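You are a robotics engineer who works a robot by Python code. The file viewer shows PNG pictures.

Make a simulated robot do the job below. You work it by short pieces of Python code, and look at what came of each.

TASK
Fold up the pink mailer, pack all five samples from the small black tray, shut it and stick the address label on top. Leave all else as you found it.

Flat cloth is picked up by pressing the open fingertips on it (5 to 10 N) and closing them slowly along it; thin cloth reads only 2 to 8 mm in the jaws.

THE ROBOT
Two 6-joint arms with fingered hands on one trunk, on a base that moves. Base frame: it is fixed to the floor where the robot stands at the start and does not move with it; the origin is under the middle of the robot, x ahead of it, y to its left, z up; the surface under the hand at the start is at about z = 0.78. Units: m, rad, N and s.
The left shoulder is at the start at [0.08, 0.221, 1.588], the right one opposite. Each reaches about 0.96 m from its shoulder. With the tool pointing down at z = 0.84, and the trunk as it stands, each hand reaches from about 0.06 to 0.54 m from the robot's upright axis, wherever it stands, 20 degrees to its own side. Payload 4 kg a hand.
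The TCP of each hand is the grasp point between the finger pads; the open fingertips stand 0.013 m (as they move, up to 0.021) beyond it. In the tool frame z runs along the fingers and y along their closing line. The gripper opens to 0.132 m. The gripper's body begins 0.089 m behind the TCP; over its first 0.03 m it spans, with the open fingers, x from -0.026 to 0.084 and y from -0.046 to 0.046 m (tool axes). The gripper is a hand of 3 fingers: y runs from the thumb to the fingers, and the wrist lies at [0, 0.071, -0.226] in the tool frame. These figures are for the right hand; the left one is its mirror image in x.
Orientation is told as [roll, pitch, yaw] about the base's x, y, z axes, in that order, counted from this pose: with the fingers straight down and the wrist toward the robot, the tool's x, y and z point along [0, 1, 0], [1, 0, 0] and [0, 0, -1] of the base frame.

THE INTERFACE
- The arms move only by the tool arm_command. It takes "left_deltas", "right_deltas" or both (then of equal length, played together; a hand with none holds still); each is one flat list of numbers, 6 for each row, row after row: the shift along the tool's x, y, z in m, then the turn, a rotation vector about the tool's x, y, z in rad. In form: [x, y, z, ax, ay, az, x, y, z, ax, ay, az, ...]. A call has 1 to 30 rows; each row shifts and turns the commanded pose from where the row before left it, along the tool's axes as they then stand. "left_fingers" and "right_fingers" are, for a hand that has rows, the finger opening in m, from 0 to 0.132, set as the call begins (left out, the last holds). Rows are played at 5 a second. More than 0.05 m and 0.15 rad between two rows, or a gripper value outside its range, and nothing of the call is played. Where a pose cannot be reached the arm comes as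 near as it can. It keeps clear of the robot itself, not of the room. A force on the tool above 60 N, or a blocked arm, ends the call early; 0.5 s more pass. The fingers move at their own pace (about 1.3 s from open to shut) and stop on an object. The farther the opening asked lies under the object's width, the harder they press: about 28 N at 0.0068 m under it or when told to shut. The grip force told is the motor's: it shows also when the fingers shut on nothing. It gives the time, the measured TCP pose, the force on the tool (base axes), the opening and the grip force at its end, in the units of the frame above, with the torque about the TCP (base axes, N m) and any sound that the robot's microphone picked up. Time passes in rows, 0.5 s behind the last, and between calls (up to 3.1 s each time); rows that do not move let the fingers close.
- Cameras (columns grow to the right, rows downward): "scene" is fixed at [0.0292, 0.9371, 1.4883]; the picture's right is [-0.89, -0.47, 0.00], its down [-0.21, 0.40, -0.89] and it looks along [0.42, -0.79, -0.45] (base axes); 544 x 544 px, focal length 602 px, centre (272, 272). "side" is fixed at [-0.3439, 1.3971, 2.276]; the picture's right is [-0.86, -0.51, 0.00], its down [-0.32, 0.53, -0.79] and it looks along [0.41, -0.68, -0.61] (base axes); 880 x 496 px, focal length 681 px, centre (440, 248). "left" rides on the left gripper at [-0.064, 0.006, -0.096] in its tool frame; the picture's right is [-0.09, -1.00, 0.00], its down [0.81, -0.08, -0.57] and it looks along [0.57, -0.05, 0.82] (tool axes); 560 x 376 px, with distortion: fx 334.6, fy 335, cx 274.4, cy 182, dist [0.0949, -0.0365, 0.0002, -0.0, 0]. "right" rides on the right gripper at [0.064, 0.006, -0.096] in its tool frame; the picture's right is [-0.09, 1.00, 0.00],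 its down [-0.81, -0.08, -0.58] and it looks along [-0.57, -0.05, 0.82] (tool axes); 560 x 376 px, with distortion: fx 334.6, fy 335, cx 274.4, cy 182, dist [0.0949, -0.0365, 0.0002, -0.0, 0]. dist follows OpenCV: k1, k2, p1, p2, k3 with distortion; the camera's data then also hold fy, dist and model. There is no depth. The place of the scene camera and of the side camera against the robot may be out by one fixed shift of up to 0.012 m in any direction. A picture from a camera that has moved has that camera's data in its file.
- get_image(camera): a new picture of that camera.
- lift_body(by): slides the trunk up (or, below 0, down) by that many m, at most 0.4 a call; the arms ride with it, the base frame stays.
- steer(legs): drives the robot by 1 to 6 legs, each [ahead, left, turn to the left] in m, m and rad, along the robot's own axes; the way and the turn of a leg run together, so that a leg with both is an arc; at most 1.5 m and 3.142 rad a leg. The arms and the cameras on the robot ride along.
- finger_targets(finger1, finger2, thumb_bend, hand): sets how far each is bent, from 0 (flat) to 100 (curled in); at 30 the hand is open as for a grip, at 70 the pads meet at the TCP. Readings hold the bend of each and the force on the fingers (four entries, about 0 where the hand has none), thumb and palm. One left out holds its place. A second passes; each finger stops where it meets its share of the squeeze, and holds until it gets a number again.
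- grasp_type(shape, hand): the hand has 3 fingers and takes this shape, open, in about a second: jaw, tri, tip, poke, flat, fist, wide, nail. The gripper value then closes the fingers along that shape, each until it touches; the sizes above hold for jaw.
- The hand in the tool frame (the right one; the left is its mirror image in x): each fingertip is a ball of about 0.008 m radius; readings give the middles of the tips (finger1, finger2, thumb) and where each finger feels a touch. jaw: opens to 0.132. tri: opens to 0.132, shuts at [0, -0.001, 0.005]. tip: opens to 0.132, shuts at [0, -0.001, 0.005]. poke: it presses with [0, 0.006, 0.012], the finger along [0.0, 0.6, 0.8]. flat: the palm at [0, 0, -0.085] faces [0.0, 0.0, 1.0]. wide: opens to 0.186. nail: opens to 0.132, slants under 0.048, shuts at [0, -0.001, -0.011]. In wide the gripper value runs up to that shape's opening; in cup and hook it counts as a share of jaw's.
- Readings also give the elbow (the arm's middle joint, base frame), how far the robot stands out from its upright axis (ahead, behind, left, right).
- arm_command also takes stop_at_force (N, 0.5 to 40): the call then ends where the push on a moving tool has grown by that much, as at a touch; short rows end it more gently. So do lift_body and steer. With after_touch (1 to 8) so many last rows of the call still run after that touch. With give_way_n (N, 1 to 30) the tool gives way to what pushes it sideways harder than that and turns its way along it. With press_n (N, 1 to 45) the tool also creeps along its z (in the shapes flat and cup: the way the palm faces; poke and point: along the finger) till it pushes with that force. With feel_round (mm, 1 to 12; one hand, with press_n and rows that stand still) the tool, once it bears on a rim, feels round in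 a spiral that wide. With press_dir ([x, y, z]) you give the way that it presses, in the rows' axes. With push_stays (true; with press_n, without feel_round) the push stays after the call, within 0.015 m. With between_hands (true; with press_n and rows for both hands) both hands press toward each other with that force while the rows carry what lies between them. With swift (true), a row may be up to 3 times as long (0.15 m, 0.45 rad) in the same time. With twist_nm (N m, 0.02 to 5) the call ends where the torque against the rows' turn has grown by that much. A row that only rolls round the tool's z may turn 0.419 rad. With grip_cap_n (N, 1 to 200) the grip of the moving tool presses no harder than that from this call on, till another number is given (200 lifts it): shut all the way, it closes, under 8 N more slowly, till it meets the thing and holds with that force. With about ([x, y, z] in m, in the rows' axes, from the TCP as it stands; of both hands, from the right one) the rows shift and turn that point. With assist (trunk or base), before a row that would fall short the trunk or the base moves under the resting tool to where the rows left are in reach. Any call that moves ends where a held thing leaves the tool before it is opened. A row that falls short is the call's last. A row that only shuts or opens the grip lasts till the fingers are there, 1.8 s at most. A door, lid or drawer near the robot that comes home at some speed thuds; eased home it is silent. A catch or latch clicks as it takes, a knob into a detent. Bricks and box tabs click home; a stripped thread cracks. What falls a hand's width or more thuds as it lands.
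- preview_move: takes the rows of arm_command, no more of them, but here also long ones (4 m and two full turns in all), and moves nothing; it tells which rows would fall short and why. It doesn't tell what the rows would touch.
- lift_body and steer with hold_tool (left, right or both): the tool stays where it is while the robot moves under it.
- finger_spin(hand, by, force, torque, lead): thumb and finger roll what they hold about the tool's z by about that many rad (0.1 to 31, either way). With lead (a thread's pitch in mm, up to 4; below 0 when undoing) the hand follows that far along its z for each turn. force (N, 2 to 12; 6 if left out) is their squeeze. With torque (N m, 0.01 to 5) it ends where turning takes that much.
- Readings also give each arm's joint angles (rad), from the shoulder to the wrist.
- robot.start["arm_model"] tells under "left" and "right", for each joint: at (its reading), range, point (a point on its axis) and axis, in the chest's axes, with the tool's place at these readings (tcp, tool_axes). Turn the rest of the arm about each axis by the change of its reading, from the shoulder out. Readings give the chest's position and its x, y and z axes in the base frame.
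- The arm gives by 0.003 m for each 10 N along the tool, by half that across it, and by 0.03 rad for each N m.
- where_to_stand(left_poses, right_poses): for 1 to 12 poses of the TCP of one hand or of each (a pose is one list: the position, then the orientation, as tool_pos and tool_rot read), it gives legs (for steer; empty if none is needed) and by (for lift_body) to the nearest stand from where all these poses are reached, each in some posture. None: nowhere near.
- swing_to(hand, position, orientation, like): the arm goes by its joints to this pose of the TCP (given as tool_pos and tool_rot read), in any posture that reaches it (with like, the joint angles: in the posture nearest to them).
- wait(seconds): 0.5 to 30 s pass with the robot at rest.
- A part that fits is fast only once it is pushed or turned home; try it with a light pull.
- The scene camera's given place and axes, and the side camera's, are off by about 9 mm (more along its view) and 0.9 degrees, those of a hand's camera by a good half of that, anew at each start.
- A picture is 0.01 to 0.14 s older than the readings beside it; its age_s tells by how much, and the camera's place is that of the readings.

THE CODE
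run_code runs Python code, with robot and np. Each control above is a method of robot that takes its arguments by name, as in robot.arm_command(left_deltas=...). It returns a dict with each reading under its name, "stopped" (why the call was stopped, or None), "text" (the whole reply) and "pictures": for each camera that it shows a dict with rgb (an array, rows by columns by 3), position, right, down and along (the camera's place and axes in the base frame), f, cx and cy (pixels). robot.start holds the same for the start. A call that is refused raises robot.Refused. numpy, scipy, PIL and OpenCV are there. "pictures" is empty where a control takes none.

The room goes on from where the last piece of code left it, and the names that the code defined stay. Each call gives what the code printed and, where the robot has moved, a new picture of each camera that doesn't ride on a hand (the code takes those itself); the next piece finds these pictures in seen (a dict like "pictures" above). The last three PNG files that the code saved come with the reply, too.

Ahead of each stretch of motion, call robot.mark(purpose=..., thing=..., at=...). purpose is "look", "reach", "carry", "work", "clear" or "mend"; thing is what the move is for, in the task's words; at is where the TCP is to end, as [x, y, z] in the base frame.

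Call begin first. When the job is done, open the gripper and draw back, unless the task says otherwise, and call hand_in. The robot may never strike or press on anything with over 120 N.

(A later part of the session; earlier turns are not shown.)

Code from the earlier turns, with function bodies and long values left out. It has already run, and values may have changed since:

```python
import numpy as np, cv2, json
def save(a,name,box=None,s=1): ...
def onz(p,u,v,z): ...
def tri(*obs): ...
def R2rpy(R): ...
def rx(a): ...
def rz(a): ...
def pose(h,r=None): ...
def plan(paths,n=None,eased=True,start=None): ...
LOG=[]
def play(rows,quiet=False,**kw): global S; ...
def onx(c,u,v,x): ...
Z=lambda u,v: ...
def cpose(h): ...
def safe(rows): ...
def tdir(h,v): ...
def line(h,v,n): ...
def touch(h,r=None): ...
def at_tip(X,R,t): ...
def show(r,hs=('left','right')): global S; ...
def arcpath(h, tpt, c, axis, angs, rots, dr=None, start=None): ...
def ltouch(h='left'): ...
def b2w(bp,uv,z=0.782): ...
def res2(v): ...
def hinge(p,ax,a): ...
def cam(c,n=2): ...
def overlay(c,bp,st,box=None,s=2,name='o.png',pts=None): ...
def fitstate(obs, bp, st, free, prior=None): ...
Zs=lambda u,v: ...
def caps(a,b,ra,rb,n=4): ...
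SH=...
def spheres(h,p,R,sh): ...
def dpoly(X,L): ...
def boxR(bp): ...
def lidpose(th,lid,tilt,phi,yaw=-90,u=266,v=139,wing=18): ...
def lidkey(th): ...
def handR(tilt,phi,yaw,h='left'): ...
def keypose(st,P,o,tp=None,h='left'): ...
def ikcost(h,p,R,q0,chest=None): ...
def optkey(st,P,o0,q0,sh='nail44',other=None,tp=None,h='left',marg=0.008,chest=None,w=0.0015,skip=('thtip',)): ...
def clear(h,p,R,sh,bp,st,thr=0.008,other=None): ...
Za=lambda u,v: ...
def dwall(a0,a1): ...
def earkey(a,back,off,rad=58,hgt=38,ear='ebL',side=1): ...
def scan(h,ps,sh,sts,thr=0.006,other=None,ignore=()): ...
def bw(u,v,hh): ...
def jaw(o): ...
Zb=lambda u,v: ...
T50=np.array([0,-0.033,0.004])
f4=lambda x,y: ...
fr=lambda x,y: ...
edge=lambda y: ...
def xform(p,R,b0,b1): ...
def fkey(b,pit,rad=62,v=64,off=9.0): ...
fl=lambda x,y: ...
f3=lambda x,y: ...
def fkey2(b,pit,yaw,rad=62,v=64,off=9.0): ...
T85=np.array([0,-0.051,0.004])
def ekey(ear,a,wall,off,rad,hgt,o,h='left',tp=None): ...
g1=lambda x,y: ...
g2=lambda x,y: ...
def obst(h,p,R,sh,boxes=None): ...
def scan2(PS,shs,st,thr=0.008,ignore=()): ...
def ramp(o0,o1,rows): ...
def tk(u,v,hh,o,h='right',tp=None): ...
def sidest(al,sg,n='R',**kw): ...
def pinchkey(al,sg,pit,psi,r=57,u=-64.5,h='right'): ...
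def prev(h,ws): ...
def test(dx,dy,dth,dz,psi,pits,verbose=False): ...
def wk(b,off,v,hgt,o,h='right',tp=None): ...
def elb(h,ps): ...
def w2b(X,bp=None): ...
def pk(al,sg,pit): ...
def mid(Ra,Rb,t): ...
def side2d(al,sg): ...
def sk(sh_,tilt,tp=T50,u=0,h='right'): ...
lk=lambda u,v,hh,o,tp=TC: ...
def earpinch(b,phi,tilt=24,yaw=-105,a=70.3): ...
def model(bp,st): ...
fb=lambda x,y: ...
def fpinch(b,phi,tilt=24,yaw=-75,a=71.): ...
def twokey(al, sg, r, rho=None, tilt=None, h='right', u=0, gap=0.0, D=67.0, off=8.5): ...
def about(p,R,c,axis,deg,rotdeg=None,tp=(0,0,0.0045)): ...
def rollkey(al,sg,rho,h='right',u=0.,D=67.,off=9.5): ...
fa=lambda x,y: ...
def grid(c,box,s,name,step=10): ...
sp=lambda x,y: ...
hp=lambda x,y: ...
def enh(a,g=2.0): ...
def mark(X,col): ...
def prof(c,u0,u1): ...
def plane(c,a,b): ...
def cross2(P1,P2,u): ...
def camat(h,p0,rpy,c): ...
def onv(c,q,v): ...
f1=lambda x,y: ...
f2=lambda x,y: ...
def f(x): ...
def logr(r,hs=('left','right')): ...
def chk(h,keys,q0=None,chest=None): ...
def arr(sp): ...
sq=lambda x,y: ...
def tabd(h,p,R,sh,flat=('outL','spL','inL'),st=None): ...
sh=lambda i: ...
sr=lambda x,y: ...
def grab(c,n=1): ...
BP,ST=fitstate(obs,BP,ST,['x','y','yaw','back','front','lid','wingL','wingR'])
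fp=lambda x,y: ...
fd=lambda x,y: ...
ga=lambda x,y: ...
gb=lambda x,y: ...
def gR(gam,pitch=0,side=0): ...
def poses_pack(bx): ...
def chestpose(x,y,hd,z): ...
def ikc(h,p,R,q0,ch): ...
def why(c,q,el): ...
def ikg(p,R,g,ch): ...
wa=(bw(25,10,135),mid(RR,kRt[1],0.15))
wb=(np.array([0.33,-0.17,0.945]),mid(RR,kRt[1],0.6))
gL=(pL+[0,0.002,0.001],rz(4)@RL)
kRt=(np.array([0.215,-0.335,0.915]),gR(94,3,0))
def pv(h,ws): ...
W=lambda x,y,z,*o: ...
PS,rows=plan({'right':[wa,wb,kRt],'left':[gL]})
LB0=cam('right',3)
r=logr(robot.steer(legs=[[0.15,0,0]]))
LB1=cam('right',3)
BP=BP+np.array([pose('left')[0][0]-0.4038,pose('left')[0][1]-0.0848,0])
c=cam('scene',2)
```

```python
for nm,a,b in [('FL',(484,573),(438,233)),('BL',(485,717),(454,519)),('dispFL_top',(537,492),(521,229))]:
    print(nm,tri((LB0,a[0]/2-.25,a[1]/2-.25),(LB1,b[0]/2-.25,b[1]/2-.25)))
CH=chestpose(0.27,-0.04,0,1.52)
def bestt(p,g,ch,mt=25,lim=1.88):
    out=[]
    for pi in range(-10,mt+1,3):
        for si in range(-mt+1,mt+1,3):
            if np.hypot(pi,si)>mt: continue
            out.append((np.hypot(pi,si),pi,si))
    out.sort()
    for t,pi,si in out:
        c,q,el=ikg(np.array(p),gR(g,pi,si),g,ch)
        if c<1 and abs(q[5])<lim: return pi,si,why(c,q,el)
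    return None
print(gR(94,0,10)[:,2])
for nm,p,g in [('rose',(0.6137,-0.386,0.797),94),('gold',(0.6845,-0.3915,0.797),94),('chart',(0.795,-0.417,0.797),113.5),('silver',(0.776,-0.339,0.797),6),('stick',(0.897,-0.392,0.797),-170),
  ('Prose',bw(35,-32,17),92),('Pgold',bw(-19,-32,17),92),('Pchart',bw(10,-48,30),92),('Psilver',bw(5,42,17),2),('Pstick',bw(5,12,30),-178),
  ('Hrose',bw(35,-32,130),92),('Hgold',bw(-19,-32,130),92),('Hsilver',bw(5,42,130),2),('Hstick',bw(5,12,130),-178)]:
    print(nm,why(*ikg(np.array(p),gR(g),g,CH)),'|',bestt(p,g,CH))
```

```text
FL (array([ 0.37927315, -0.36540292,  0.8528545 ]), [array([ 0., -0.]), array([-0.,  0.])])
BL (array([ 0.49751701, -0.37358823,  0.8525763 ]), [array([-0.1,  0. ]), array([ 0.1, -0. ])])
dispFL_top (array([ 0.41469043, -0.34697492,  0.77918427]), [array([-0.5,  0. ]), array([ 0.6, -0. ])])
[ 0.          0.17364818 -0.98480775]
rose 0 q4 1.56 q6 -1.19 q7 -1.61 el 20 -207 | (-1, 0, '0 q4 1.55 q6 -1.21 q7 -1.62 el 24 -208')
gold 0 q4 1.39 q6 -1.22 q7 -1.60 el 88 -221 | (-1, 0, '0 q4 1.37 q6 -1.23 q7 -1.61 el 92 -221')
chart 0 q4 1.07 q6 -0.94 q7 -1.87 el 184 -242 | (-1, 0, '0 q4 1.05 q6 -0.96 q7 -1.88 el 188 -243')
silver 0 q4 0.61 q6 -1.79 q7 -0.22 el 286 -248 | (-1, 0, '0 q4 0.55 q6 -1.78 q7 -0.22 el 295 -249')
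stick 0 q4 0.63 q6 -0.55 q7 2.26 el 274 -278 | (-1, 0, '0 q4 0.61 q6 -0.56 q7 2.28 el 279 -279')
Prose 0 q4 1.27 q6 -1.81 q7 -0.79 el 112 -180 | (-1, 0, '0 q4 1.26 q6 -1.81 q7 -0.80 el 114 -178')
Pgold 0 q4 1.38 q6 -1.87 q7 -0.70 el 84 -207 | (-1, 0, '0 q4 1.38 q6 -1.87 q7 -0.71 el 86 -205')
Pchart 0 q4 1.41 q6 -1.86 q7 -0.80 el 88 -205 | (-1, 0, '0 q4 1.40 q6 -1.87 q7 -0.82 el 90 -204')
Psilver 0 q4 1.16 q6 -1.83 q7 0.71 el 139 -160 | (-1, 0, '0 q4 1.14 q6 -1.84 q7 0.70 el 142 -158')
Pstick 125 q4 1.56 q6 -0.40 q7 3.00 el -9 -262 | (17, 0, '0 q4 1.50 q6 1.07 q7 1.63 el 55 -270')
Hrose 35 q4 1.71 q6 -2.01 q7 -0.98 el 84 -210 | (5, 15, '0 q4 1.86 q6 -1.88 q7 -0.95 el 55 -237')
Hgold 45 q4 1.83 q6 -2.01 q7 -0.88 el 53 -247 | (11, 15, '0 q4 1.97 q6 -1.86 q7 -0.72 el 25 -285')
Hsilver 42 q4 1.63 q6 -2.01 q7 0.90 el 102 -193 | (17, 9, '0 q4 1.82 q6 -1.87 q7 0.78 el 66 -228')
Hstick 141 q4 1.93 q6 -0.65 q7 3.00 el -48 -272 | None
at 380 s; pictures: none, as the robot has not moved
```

```python
pL,RL=pose('left');pR,RR=pose('right')
BPk=BP.copy();BPk[2]=0.04;BP=BPk
RLp=handR(25,10,-75,'left');pLp=np.array([0.41,0.30,0.965])
print(np.degrees(R2rpy(RLp)))
ws=[(pL+[0,0,0.045],RL),(pL+[-0.01,0.012,0.092],mid(RL,RLp,.2)),(pL+[-0.06,0.10,0.135],mid(RL,RLp,.6)),(pLp,RLp)]
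PS,rows=plan({'left':ws},n=11)
rows={'left':np.vstack([np.zeros((2,6)),rows['left']])};rows['right']=np.zeros_like(rows['left'])
print(len(rows['left']),safe(rows))
scan2(PS,{'left':jaw(0.03),'right':jaw(0.1)},ST,thr=0.012)
chk('left',[(i,PS['left'][i]) for i in range(0,len(PS['left']),2)]+[('end',PS['left'][-1])])
```

```text
[ 11.00966072 -24.59476659 -77.33750709]
13 True
  near: {('l', 'f2tip', 'ebL'): (11.6, 0), ('l', 'f1tip', 'efL'): (7.9, 1), ('l', 'f2tip', 'efL'): (8.7, 0), ('l', 'thtip', 'efL'): (7.9, 0), ('l', 'th', 'outL'): (10.5, 1), ('l', 'f1tip', 'outL'): (10.9, 1), ('l', 'f2tip', 'outL'): (11.6, 0), ('l', 'thtip', 'outL'): (4.9, 0), ('l', 'f1', 'inL'): (11.7, 0), ('l', 'f1tip', 'inL'): (4.4, 1), ('l', 'f2tip', 'inL'): (5.1, 0), ('l', 'thtip', 'inL'): (11.4, 0), ('l', 'th', 'spL'): (11.6, 2), ('l', 'thtip', 'spL'): (5.8, 2), ('l', 'f1', 'spL'): (11.9, 2), ('l', 'f2tip', 'spL'): (7.0, 2), ('l', 'f1tip', 'spL'): (6.4, 2)}
0 err 0.0 q [-0.43  0.39  0.    0.94 -0.62 -1.66 -1.08] elbow [237. 149.]
2 err 0.0 q [-0.43  0.35  0.    1.13 -0.64 -1.78 -1.17] elbow [224. 155.]
4 err 0.0 q [-0.36  0.2   0.    1.54 -0.57 -1.9  -1.25] elbow [179. 185.]
6 err 0.0 q [-0.18  0.02  0.    1.85 -0.5  -1.89 -1.36] elbow [120. 215.]
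8 err 0.0 q [ 0.03 -0.12  0.    2.04 -0.4  -1.83 -1.47] elbow [ 67. 223.]
10 err 0.0 q [ 0.28 -0.23  0.    2.14 -0.29 -1.74 -1.62] elbow [ 30. 210.]
end err 0.0 q [ 0.34 -0.24  0.    2.16 -0.26 -1.73 -1.65] elbow [ 25. 205.]
at 382 s; pictures: scene, side
```

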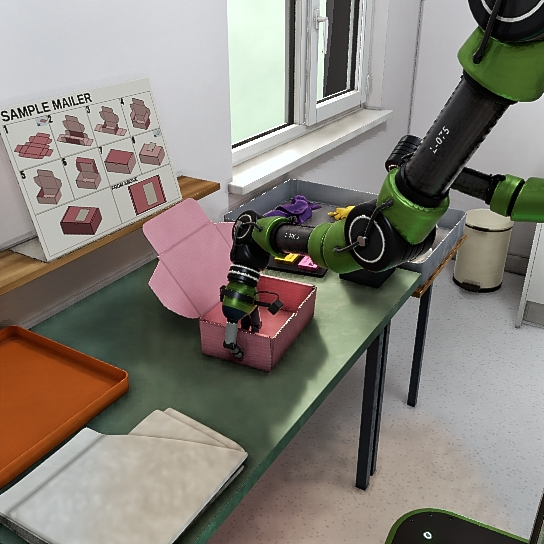

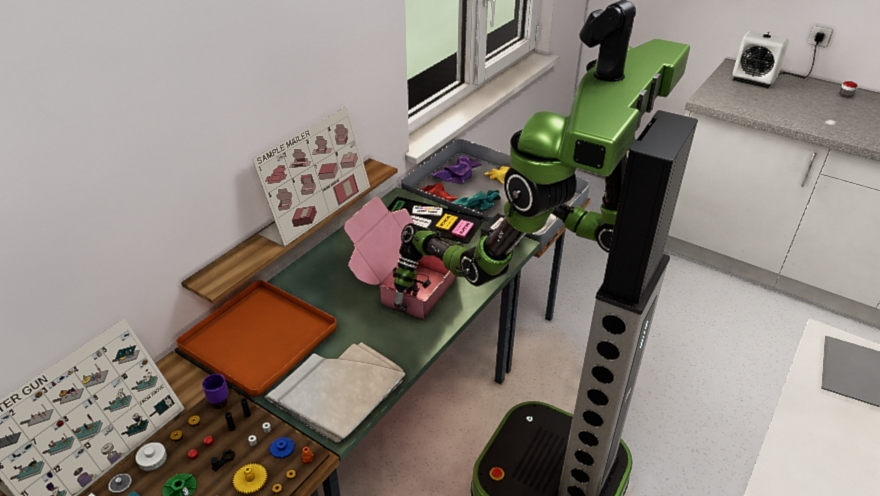

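```python
robot.mark(purpose='clear',thing='pink mailer',at=[float(x) for x in pLp])
r=play(rows,left_fingers=0.036,right_fingers=0.104,grip_cap_n=16)
c=cam('scene',3);overlay(c,BP,ST,(120,160,360,400),4,'o.png');C1=c
LB2=cam('right',3);save(LB2['rgb'],'a.png',None,2)
```

```text
t 386.2 stopped None
left pos [0.4113, 0.2995, 0.9661] rot [ 10.8 -24.4 -77.2] F [0.1, -0.7, -0.1] T [0.01, -0.02, 0.0] open 0.0364 grip 0.1
    ff [0.1, 0.0, 0.1, 0.0, 0.0, 0.0] bend [59.0, 59.0, 59.0] q [0.346, -0.243, 0.0, 2.162, -0.26, -1.73, -1.658]
    tips [[0.4067, 0.2711, 0.9697], [0.4291, 0.2778, 0.9744], [0.407, 0.3224, 0.9523]] touch None
right pos [0.3655, -0.3336, 0.9181] rot [-2.9  0.5 94.1] F [0.0, -0.1, 0.4] T [0.02, 0.0, -0.01] open 0.1045 grip 0.1
    ff [0.1, 0.0, 0.0, 0.0, 0.0, 0.0] bend [39.0, 39.0, 39.0] q [0.164, -0.353, 0.0, 2.086, -0.675, -1.51, -1.82]
    tips [[0.3508, -0.2755, 0.9111], [0.3733, -0.2737, 0.9122], [0.3694, -0.3941, 0.9145]] touch None
  > stops so far: 1, the hardest at 66 N
at 386 s; pictures: scene, side, o.png, a.png
```

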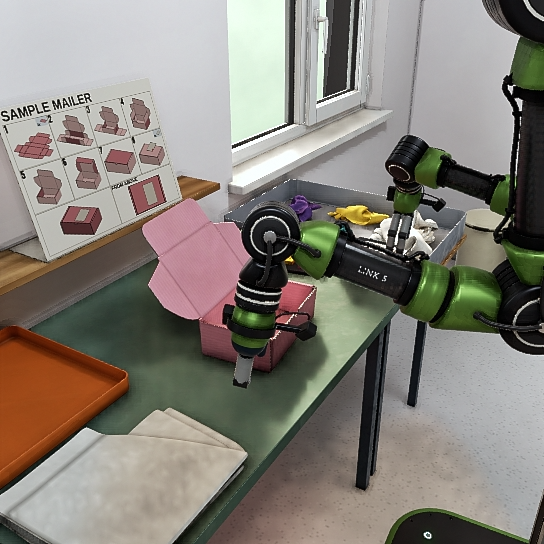

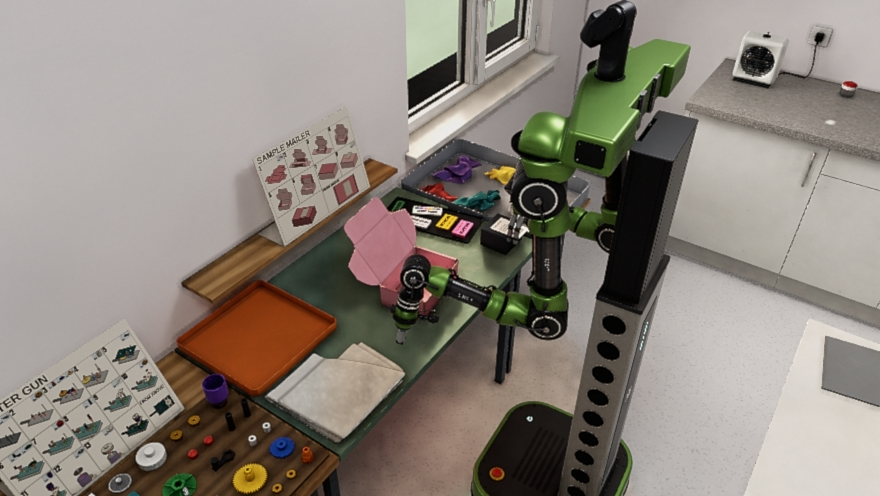

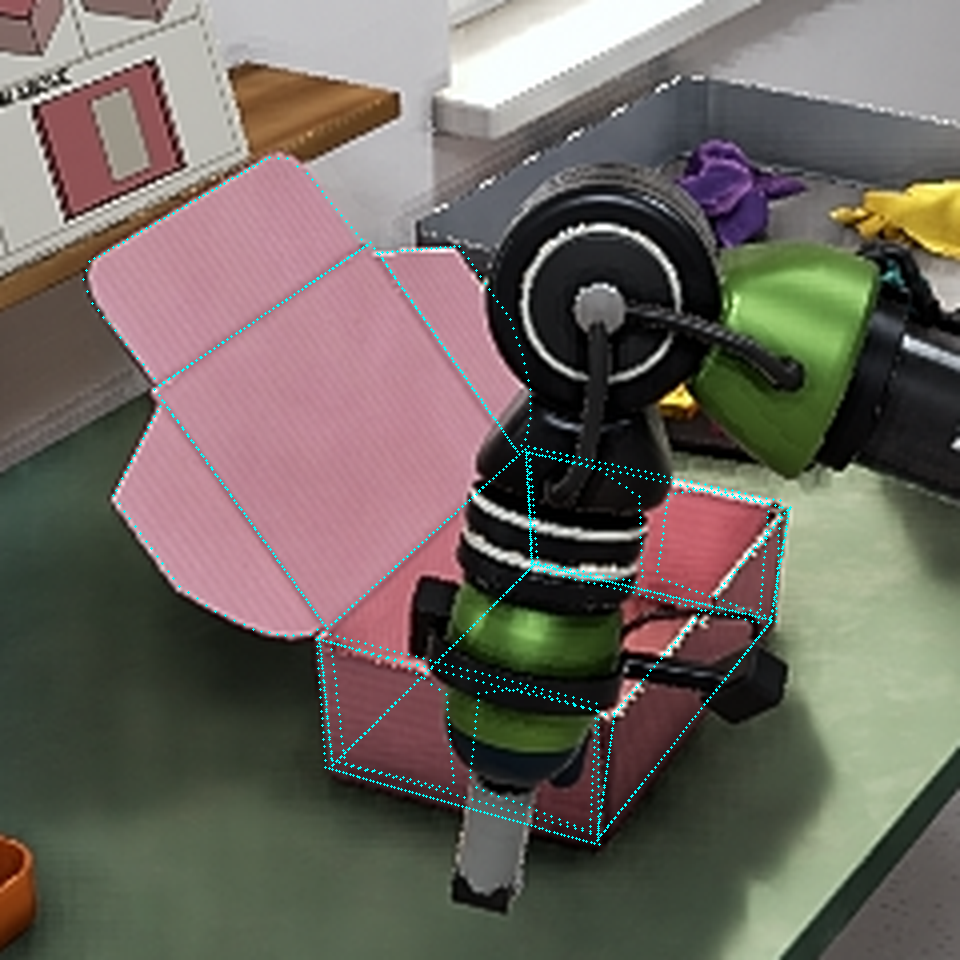

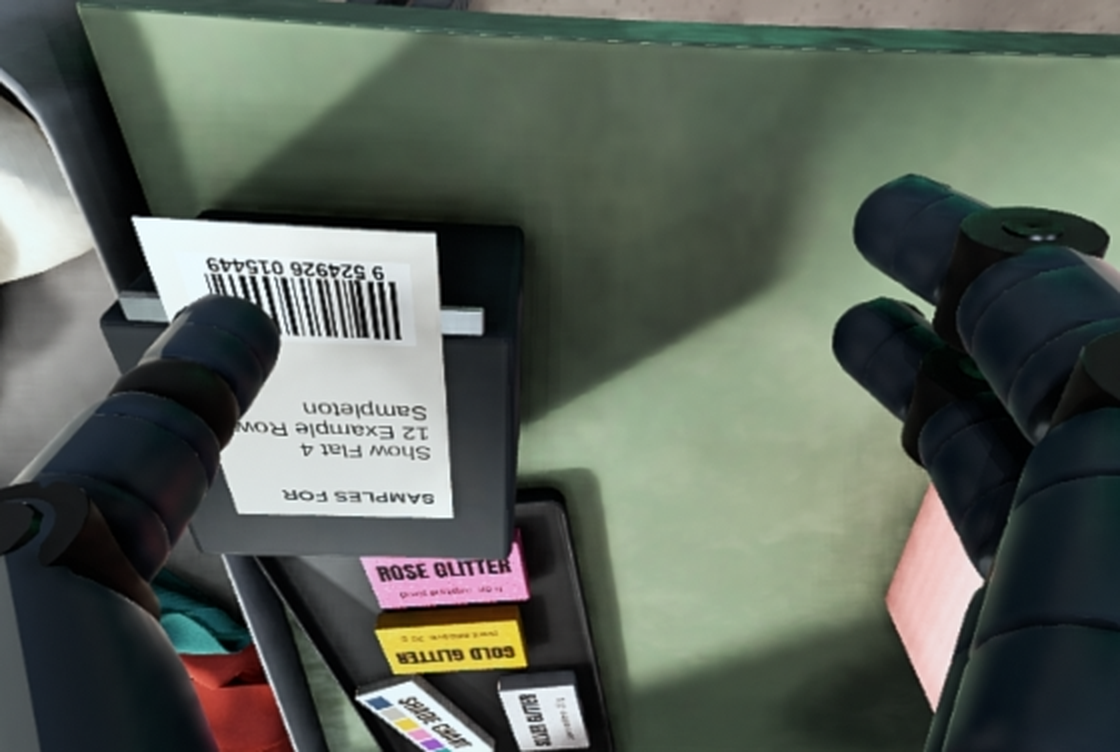

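```python
for nm,a in [('FL',(437,233)),('FR',(132,216)),('BL',(454,519)),('BR',(239,513))]: print(nm,np.round(onz(LB2,a[0]/2-.25,a[1]/2-.25,0.8527),4))
robot.mark(purpose='reach',thing='rose glitter sample',at=[0.615,-0.374,0.948])
r=robot.lift_body(by=0.03);S=r;print(r['stopped'],r['chest position'])
r=logr(robot.steer(legs=[[0.25,-0.04,0]]))
print(r['robot x, y, heading'],r['chest position'])
T1=cam('right',3);save(T1['rgb'],'a.png',None,2)
c=cam('scene',3);overlay(c,BP,ST,(120,160,360,400),4,'o.png');C1=c
```

```text
FL [ 0.3791 -0.3653  0.8527]
FR [ 0.3739 -0.4437  0.8527]
BL [ 0.4976 -0.3734  0.8527]
BR [ 0.4918 -0.4518  0.8527]
None [0.0211, -0.0004, 1.5173]
t 389.8 stopped None
left pos [0.6617, 0.2615, 0.9959] rot [ 10.5 -24.2 -77.1] F [0.0, -0.5, -0.1] T [0.01, -0.01, 0.04] open 0.0364 grip 0.0
    ff [0.0, 0.1, 0.0, 0.0, 0.0, 0.0] bend [59.0, 59.0, 59.0] q [0.344, -0.241, 0.0, 2.169, -0.264, -1.74, -1.66]
    tips [[0.6571, 0.2331, 0.9995], [0.6795, 0.2398, 1.0041], [0.6573, 0.2844, 0.9821]] touch None
right pos [0.614, -0.3709, 0.9476] rot [-2.8  0.5 94. ] F [-0.4, -0.4, -0.9] T [0.0, 0.02, -0.03] open 0.1045 grip 0.1
    ff [0.0, 0.0, 0.0, 0.1, 0.1, 0.0] bend [39.0, 39.0, 39.0] q [0.164, -0.353, 0.0, 2.094, -0.675, -1.515, -1.824]
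    tips [[0.5994, -0.3127, 0.9406], [0.6218, -0.3111, 0.9416], [0.6179, -0.4314, 0.944]] touch None
  > stops so far: 1, the hardest at 66 N
[0.2694, -0.0362, 0.006] [0.2718, -0.0409, 1.5166]
at 390 s; pictures: scene, side, a.png, o.png
```

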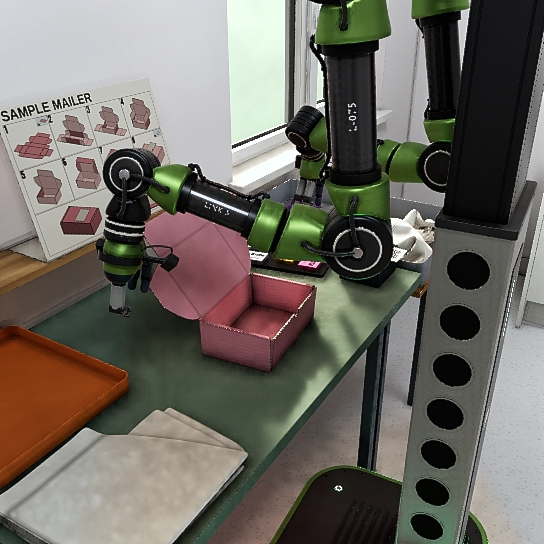

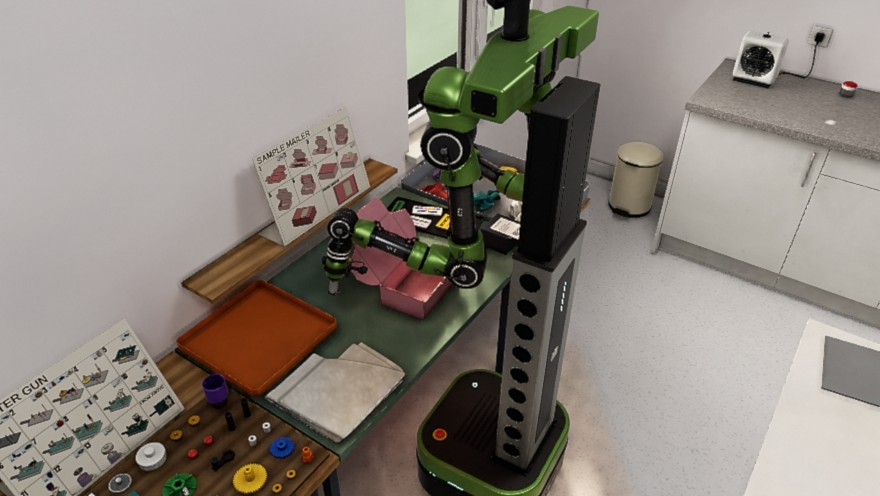

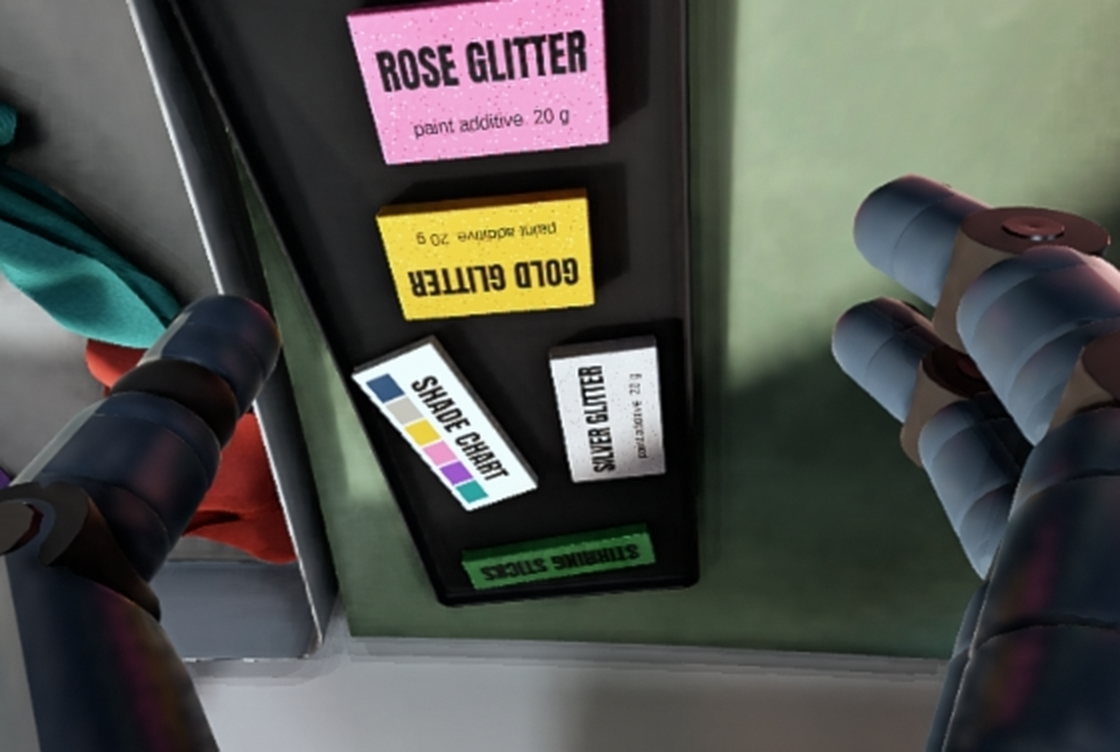

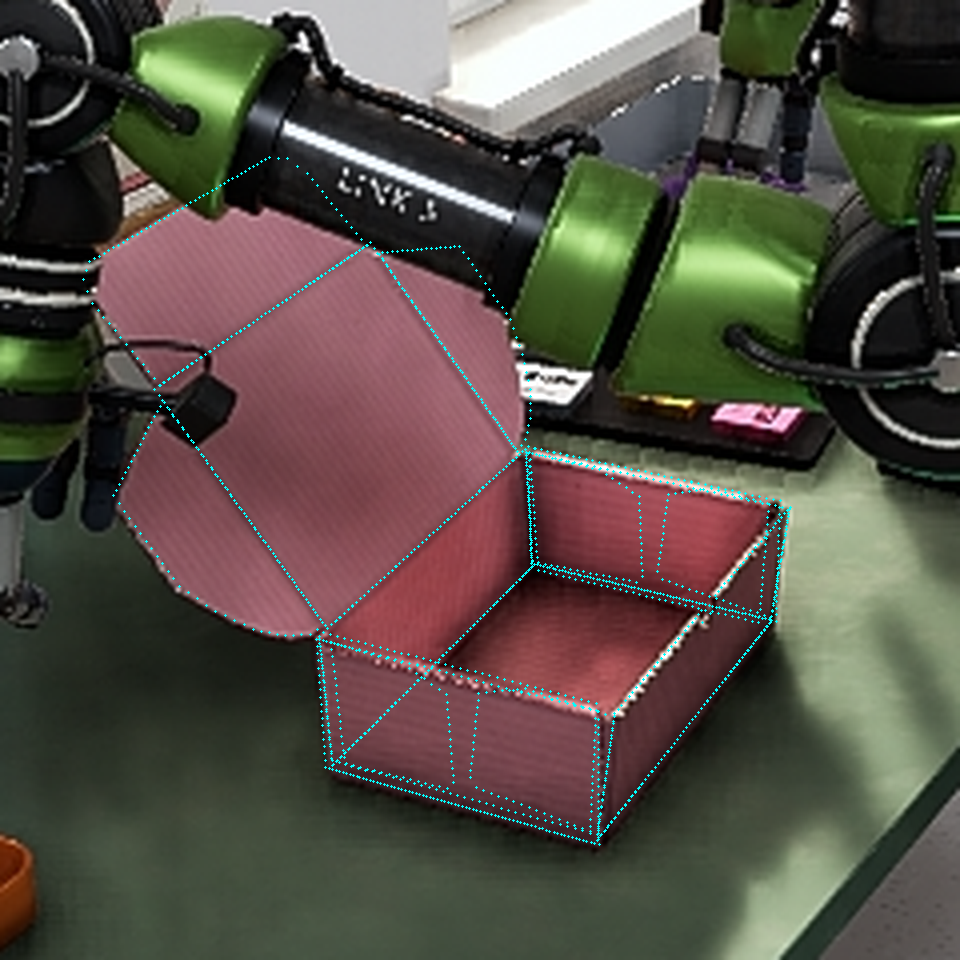

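```python
save(enh(T1['rgb'],1.6),'a.png',(160,0,360,170),6);save(enh(T1['rgb'],1.6),'b.png',(160,150,360,320),6);save(enh(LB2['rgb'],1.6),'c.png',(160,256,320,376),7)
print(BP)
```

```text
[ 0.57357633 -0.03116877  0.04      ]
at 390 s; pictures: a.png, b.png, c.png
```

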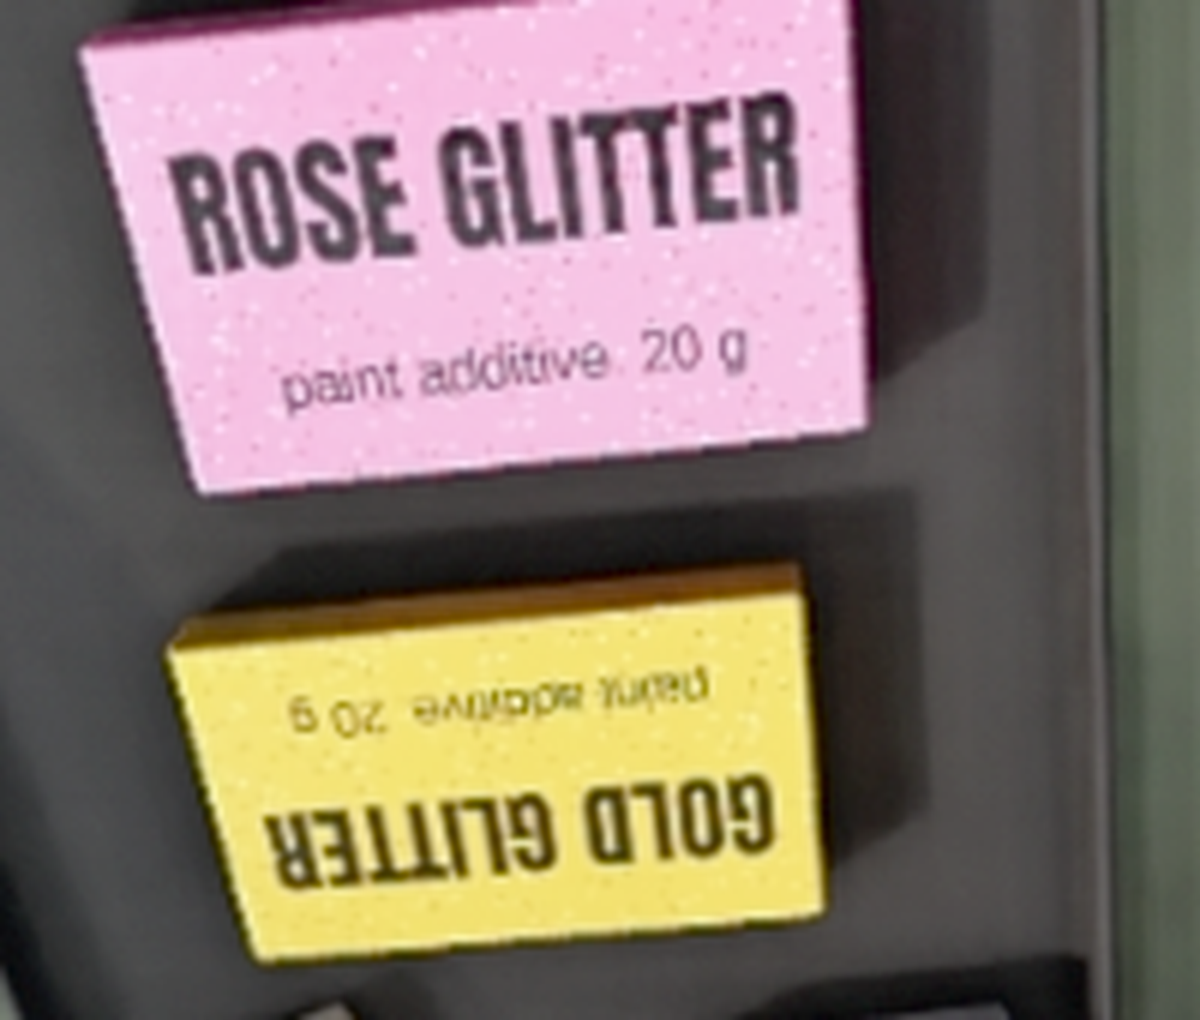

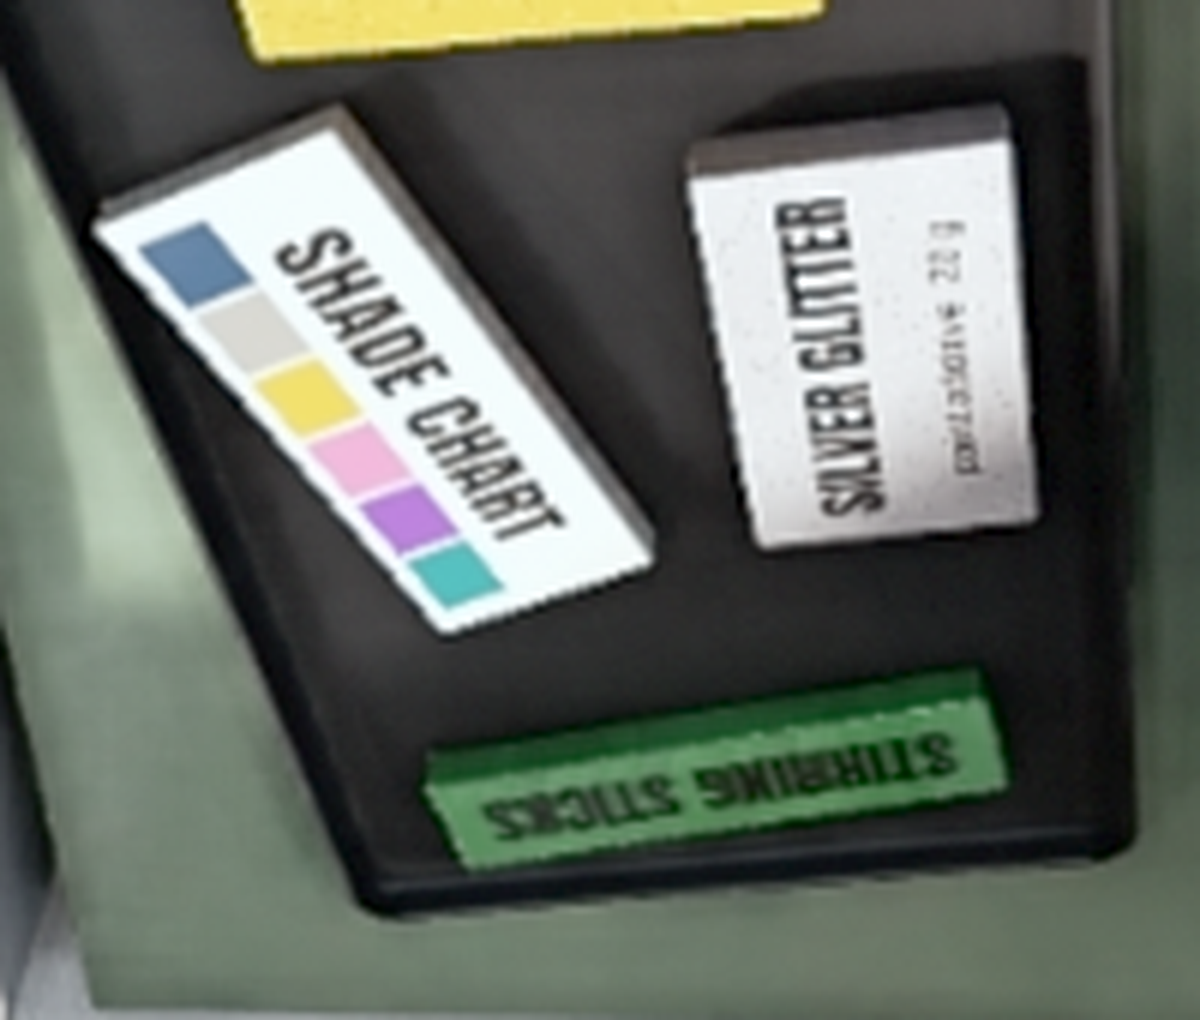

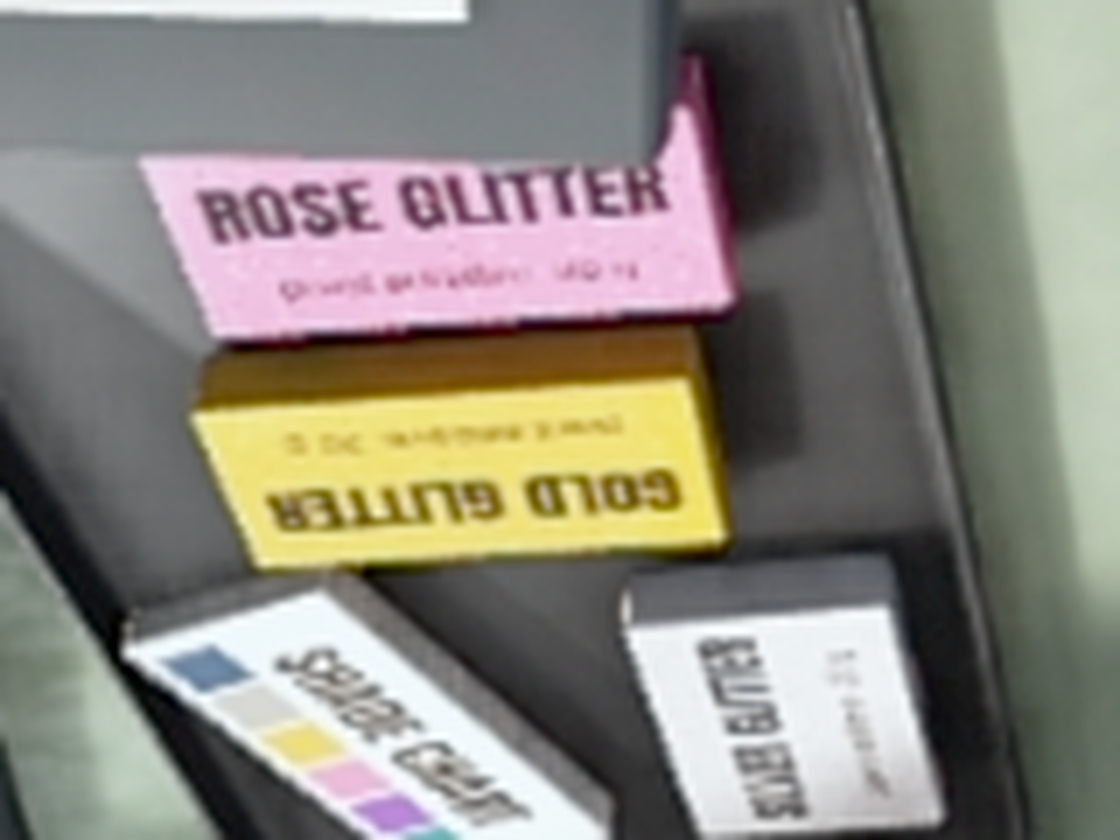

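```python
A=lambda x,y:(160+x/6-.5,y/6-.5);B=lambda x,y:(160+x/6-.5,150+y/6-.5);Cc=lambda x,y:(160+x/7-.5,256+y/7-.5)
for nm,a,b in [('roseBR',A(200,494),Cc(215,340)),('roseBL',A(869,428),Cc(727,302)),('goldFR',A(168,654),Cc(192,412)),('goldFL',A(803,592),Cc(690,377)),('goldBL',A(826,913),Cc(723,541)),('goldFLbot',A(799,563),Cc(696,328)),
  ('silFR',B(688,178),Cc(625,626)),('silFL',B(1011,138),Cc(889,604)),('silFLbot',B(1003,104),Cc(888,557)),('silBL',B(1037,521),Cc(942,822)),('chFR',B(93,226),Cc(122,650)),('chFL',B(335,126),Cc(320,588)),('chFLbot',B(338,103),Cc(335,562))]:
    X,e=tri((T1,*a),(LB2,*b));print(nm,np.round(X,4),e)
def rect(P,z):
    X=np.array([onz(T1,*p,z)[:2] for p in P]);c=X.mean(0);e1=(X[1]-X[0]+X[2]-X[3])/2;e2=(X[3]-X[0]+X[2]-X[1])/2
    print(np.round(c,4),'e1',round(np.linalg.norm(e1)*1000,1),round(np.degrees(np.arctan2(e1[1],e1[0])),1),'e2',round(np.linalg.norm(e2)*1000,1),round(np.degrees(np.arctan2(e2[1],e2[0])),1));return X
RC={}
RC['rose']=rect([A(79,48),A(850,-25),A(869,428),A(200,494)],0.797)
RC['gold']=rect([A(168,654),A(803,592),A(826,913),A(256,964)],0.797)
RC['silver']=rect([B(688,178),B(1011,138),B(1037,521),B(760,550)],0.797)
RC['chart']=rect([B(93,226),B(335,126),B(657,561),B(446,636)],0.794)
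RC['stick']=rect([B(428,788),B(985,698),B(1008,787),B(468,872)],0.797)
for nm,p in [('rimR',B(5,60)),('rimR',B(120,300)),('rimR',B(250,620)),('rimR',B(365,890)),('rimB',B(420,895)),('rimB',B(750,858)),('rimB',B(1090,830)),('rimL',B(1105,60)),('rimL',B(1120,760)),('rimL',A(1090,100))]: print(nm,np.round(onz(T1,*p,0.793),4))
```

```text
roseBR [ 0.6404 -0.4365  0.7978] [array([0.5, 0.1]), array([-0.3,  0. ])]
roseBL [ 0.6337 -0.353   0.7967] [array([0.1, 0. ]), array([-0.1, -0. ])]
goldFR [ 0.6622 -0.4444  0.797 ] [array([0.9, 0.1]), array([-0.6,  0.1])]
goldFL [ 0.6549 -0.3604  0.7965] [array([0.6, 0.1]), array([-0.4, -0.1])]
goldBL [ 0.7035 -0.3565  0.7978] [array([0.3, 0.1]), array([-0.2, -0.1])]
goldFLbot [ 0.6548 -0.3602  0.7875] [array([1.1, 0.2]), array([-0.8, -0.1])]
silFR [ 0.7342 -0.3766  0.7968] [array([1. , 0.1]), array([-0.7, -0.1])]
silFL [ 0.7275 -0.3273  0.7964] [array([0.7, 0.2]), array([-0.5, -0.2])]
silFLbot [ 0.7272 -0.3274  0.7879] [array([0.8, 0.2]), array([-0.6, -0.2])]
silBL [ 0.8116 -0.3164  0.7968] [array([0.5, 0.2]), array([-0.4, -0.2])]
chFR [ 0.7433 -0.4715  0.7952] [array([ 0.7, -0. ]), array([-0.5,  0.1])]
chFL [ 0.7255 -0.4317  0.7937] [array([0.1, 0. ]), array([-0.1, -0. ])]
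chFLbot [ 0.724  -0.4305  0.7897] [array([1.3, 0.1]), array([-0.9,  0. ])]
[ 0.6128 -0.3972] e1 84.4 94.4 e2 48.9 4.8
[ 0.6831 -0.401 ] e1 84.7 95.2 e2 49.6 4.7
[ 0.7725 -0.3472] e1 49.8 98.1 e2 85.1 7.5
[ 0.7845 -0.4288] e1 45.2 115.7 e2 110.0 25.2
[ 0.8871 -0.3749] e1 113.3 103.8 e2 28.5 12.2
rimR [ 0.7132 -0.4796  0.793 ]
rimR [ 0.7607 -0.4717  0.793 ]
rimR [ 0.8402 -0.4623  0.793 ]
rimR [ 0.9266 -0.4504  0.793 ]
rimB [ 0.9287 -0.4389  0.793 ]
rimB [ 0.9166 -0.3682  0.793 ]
rimB [ 0.907 -0.298  0.793]
rimL [ 0.7156 -0.3145  0.793 ]
rimL [ 0.884  -0.2942  0.793 ]
rimL [ 0.599  -0.3294  0.793 ]
at 390 s; pictures: none, as the robot has not moved
```

```python
seenb={}
for r_ in [robot.start]+LOG:
    for h in('left','right'):
        if h+'_fingertips' in r_ and r_.get(h+'_shape')=='jaw' and max(r_[h+'_finger forces'])<0.5:
            seenb.setdefault((h,round(r_[h+'_opening'],3)),[]).append(r_[h+'_fingertips'])
for k in sorted(seenb): print(k,len(seenb[k]),np.round(np.mean(seenb[k],0)[:,1:]*1000,1).tolist())
print(T85,T50,SH['jaw85'],SH['nail44'])
```

```text
('left', 0.0) 21 [[2.4, 3.8], [2.9, 4.0], [1.8, 0.1]]
('left', 0.023) 1 [[19.8, 4.9], [18.4, 5.0], [-19.5, 3.5]]
('left', 0.036) 2 [[25.8, 5.6], [26.3, 5.1], [-26.9, 3.1]]
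('left', 0.04) 1 [[27.9, 4.6], [27.0, 4.5], [-28.4, 3.8]]
('left', 0.049) 5 [[33.0, 4.9], [33.6, 5.4], [-34.5, 3.9]]
('left', 0.05) 5 [[32.4, 4.9], [33.0, 5.0], [-33.9, 4.1]]
('left', 0.085) 1 [[50.0, 6.2], [50.0, 5.5], [-51.8, 4.2]]
('left', 0.086) 11 [[50.2, 6.2], [49.9, 5.5], [-51.1, 5.3]]
('left', 0.132) 1 [[73.3, 5.1], [74.1, 5.0], [-75.0, 3.8]]
('right', 0.0) 6 [[0.7, 4.2], [-0.1, 2.7], [1.5, -0.0]]
('right', 0.028) 1 [[21.0, 5.3], [20.8, 4.4], [-22.1, 3.4]]
('right', 0.032) 1 [[24.2, 5.1], [22.7, 5.1], [-25.2, 3.9]]
('right', 0.033) 2 [[24.2, 5.1], [24.6, 4.9], [-25.2, 3.9]]
('right', 0.049) 1 [[33.1, 5.0], [33.1, 5.1], [-34.3, 3.9]]
('right', 0.05) 2 [[33.3, 5.1], [32.4, 5.2], [-34.0, 4.0]]
('right', 0.051) 2 [[33.6, 4.7], [33.3, 4.3], [-34.5, 3.5]]
('right', 0.085) 1 [[49.8, 4.8], [50.7, 4.7], [-51.7, 3.5]]
('right', 0.086) 6 [[49.6, 4.6], [50.4, 5.1], [-51.7, 3.8]]
('right', 0.104) 2 [[59.1, 5.9], [59.2, 6.0], [-60.6, 4.1]]
('right', 0.131) 2 [[73.0, 6.3], [73.5, 5.2], [-74.0, 4.3]]
('right', 0.132) 3 [[74.0, 5.3], [73.8, 4.7], [-75.2, 3.8]]
[ 0.    -0.051  0.004] [ 0.    -0.033  0.004] {'th': [(-0.051, 0.004), (-0.056, -0.017), (-0.058, -0.047), (-0.037, -0.092)], 'f': [(0.05, 0.005), (0.057, -0.016), (0.058, -0.046), (0.034, -0.092)]} {'th': [(-0.03, -0.012), (-0.044, -0.028), (-0.062, -0.051), (-0.037, -0.092)], 'f': [(0.029, -0.011), (0.046, -0.0236), (0.06, -0.049), (0.034, -0.092)]}
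at 390 s; pictures: none, as the robot has not moved
```

```python
def GR(g,pi=0,si=0): return gR(g,pi,si)@rx(-0.7)
gp=np.array([0.6129,-0.3985,0.8085]);Rg=GR(94.6)
PS,rows=plan({'right':[(gp+[0,0.003,0.05],Rg),(gp,Rg)]},n=7)
print(safe(rows),min(obst('right',*k,jaw(0.1)) for k in PS['right']))
robot.mark(purpose='reach',thing='rose glitter sample',at=[0.6129,-0.3985,0.801])
r=play(rows,right_fingers=0.097,grip_cap_n=8)
r=play({'right':np.array([[0,0,0.003,0,0,0]]*4)},stop_at_force=2.0)
c=cam('right',2);save(enh(c['rgb'],1.4),'a.png',None,2);T2=c
```

```text
True (35, 'cam')
t 391.8 stopped None
right pos [0.6116, -0.399, 0.809] rot [-0.1 -0.5 94.7] F [0.3, -0.4, -0.5] T [0.0, 0.0, 0.03] open 0.0973 grip 0.2
    ff [0.0, 0.1, 0.0, 0.0, 0.0, 0.1] bend [41.0, 41.0, 40.0] q [0.276, -0.264, 0.0, 1.62, -0.698, -1.182, -1.705]
    tips [[0.5945, -0.3439, 0.8049], [0.6188, -0.3424, 0.8049], [0.6152, -0.4567, 0.8047]] touch None
  > stops so far: 1, the hardest at 66 N
t 393.5 stopped stopped in row 4 (right hand): the force on the tool changed by as much as was asked; the commanded pose now lies on the row's line, as far along as the tool got
right pos [0.6117, -0.3991, 0.7976] rot [-0.1 -0.5 94.7] F [0.1, 0.6, 1.5] T [-0.07, -0.02, -0.02] open 0.0973 grip 0.0
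    ff [0.1, 0.1, 0.1, 0.1, 1.1, 0.0] bend [41.0, 41.0, 40.0] q [0.276, -0.251, 0.0, 1.576, -0.71, -1.157, -1.682]
    tips [[0.5946, -0.344, 0.7934], [0.6189, -0.3425, 0.7935], [0.6153, -0.4568, 0.7933]] touch [None, None, array([ 0.6153, -0.4616,  0.784 ])]
  > stops so far: 1, the hardest at 66 N
  > stopped in row 4 (right hand): the force on the tool changed by as much as was asked; the commanded pose now lies on the row's line, as far along as the tool got
at 393 s; pictures: scene, side, a.png
```

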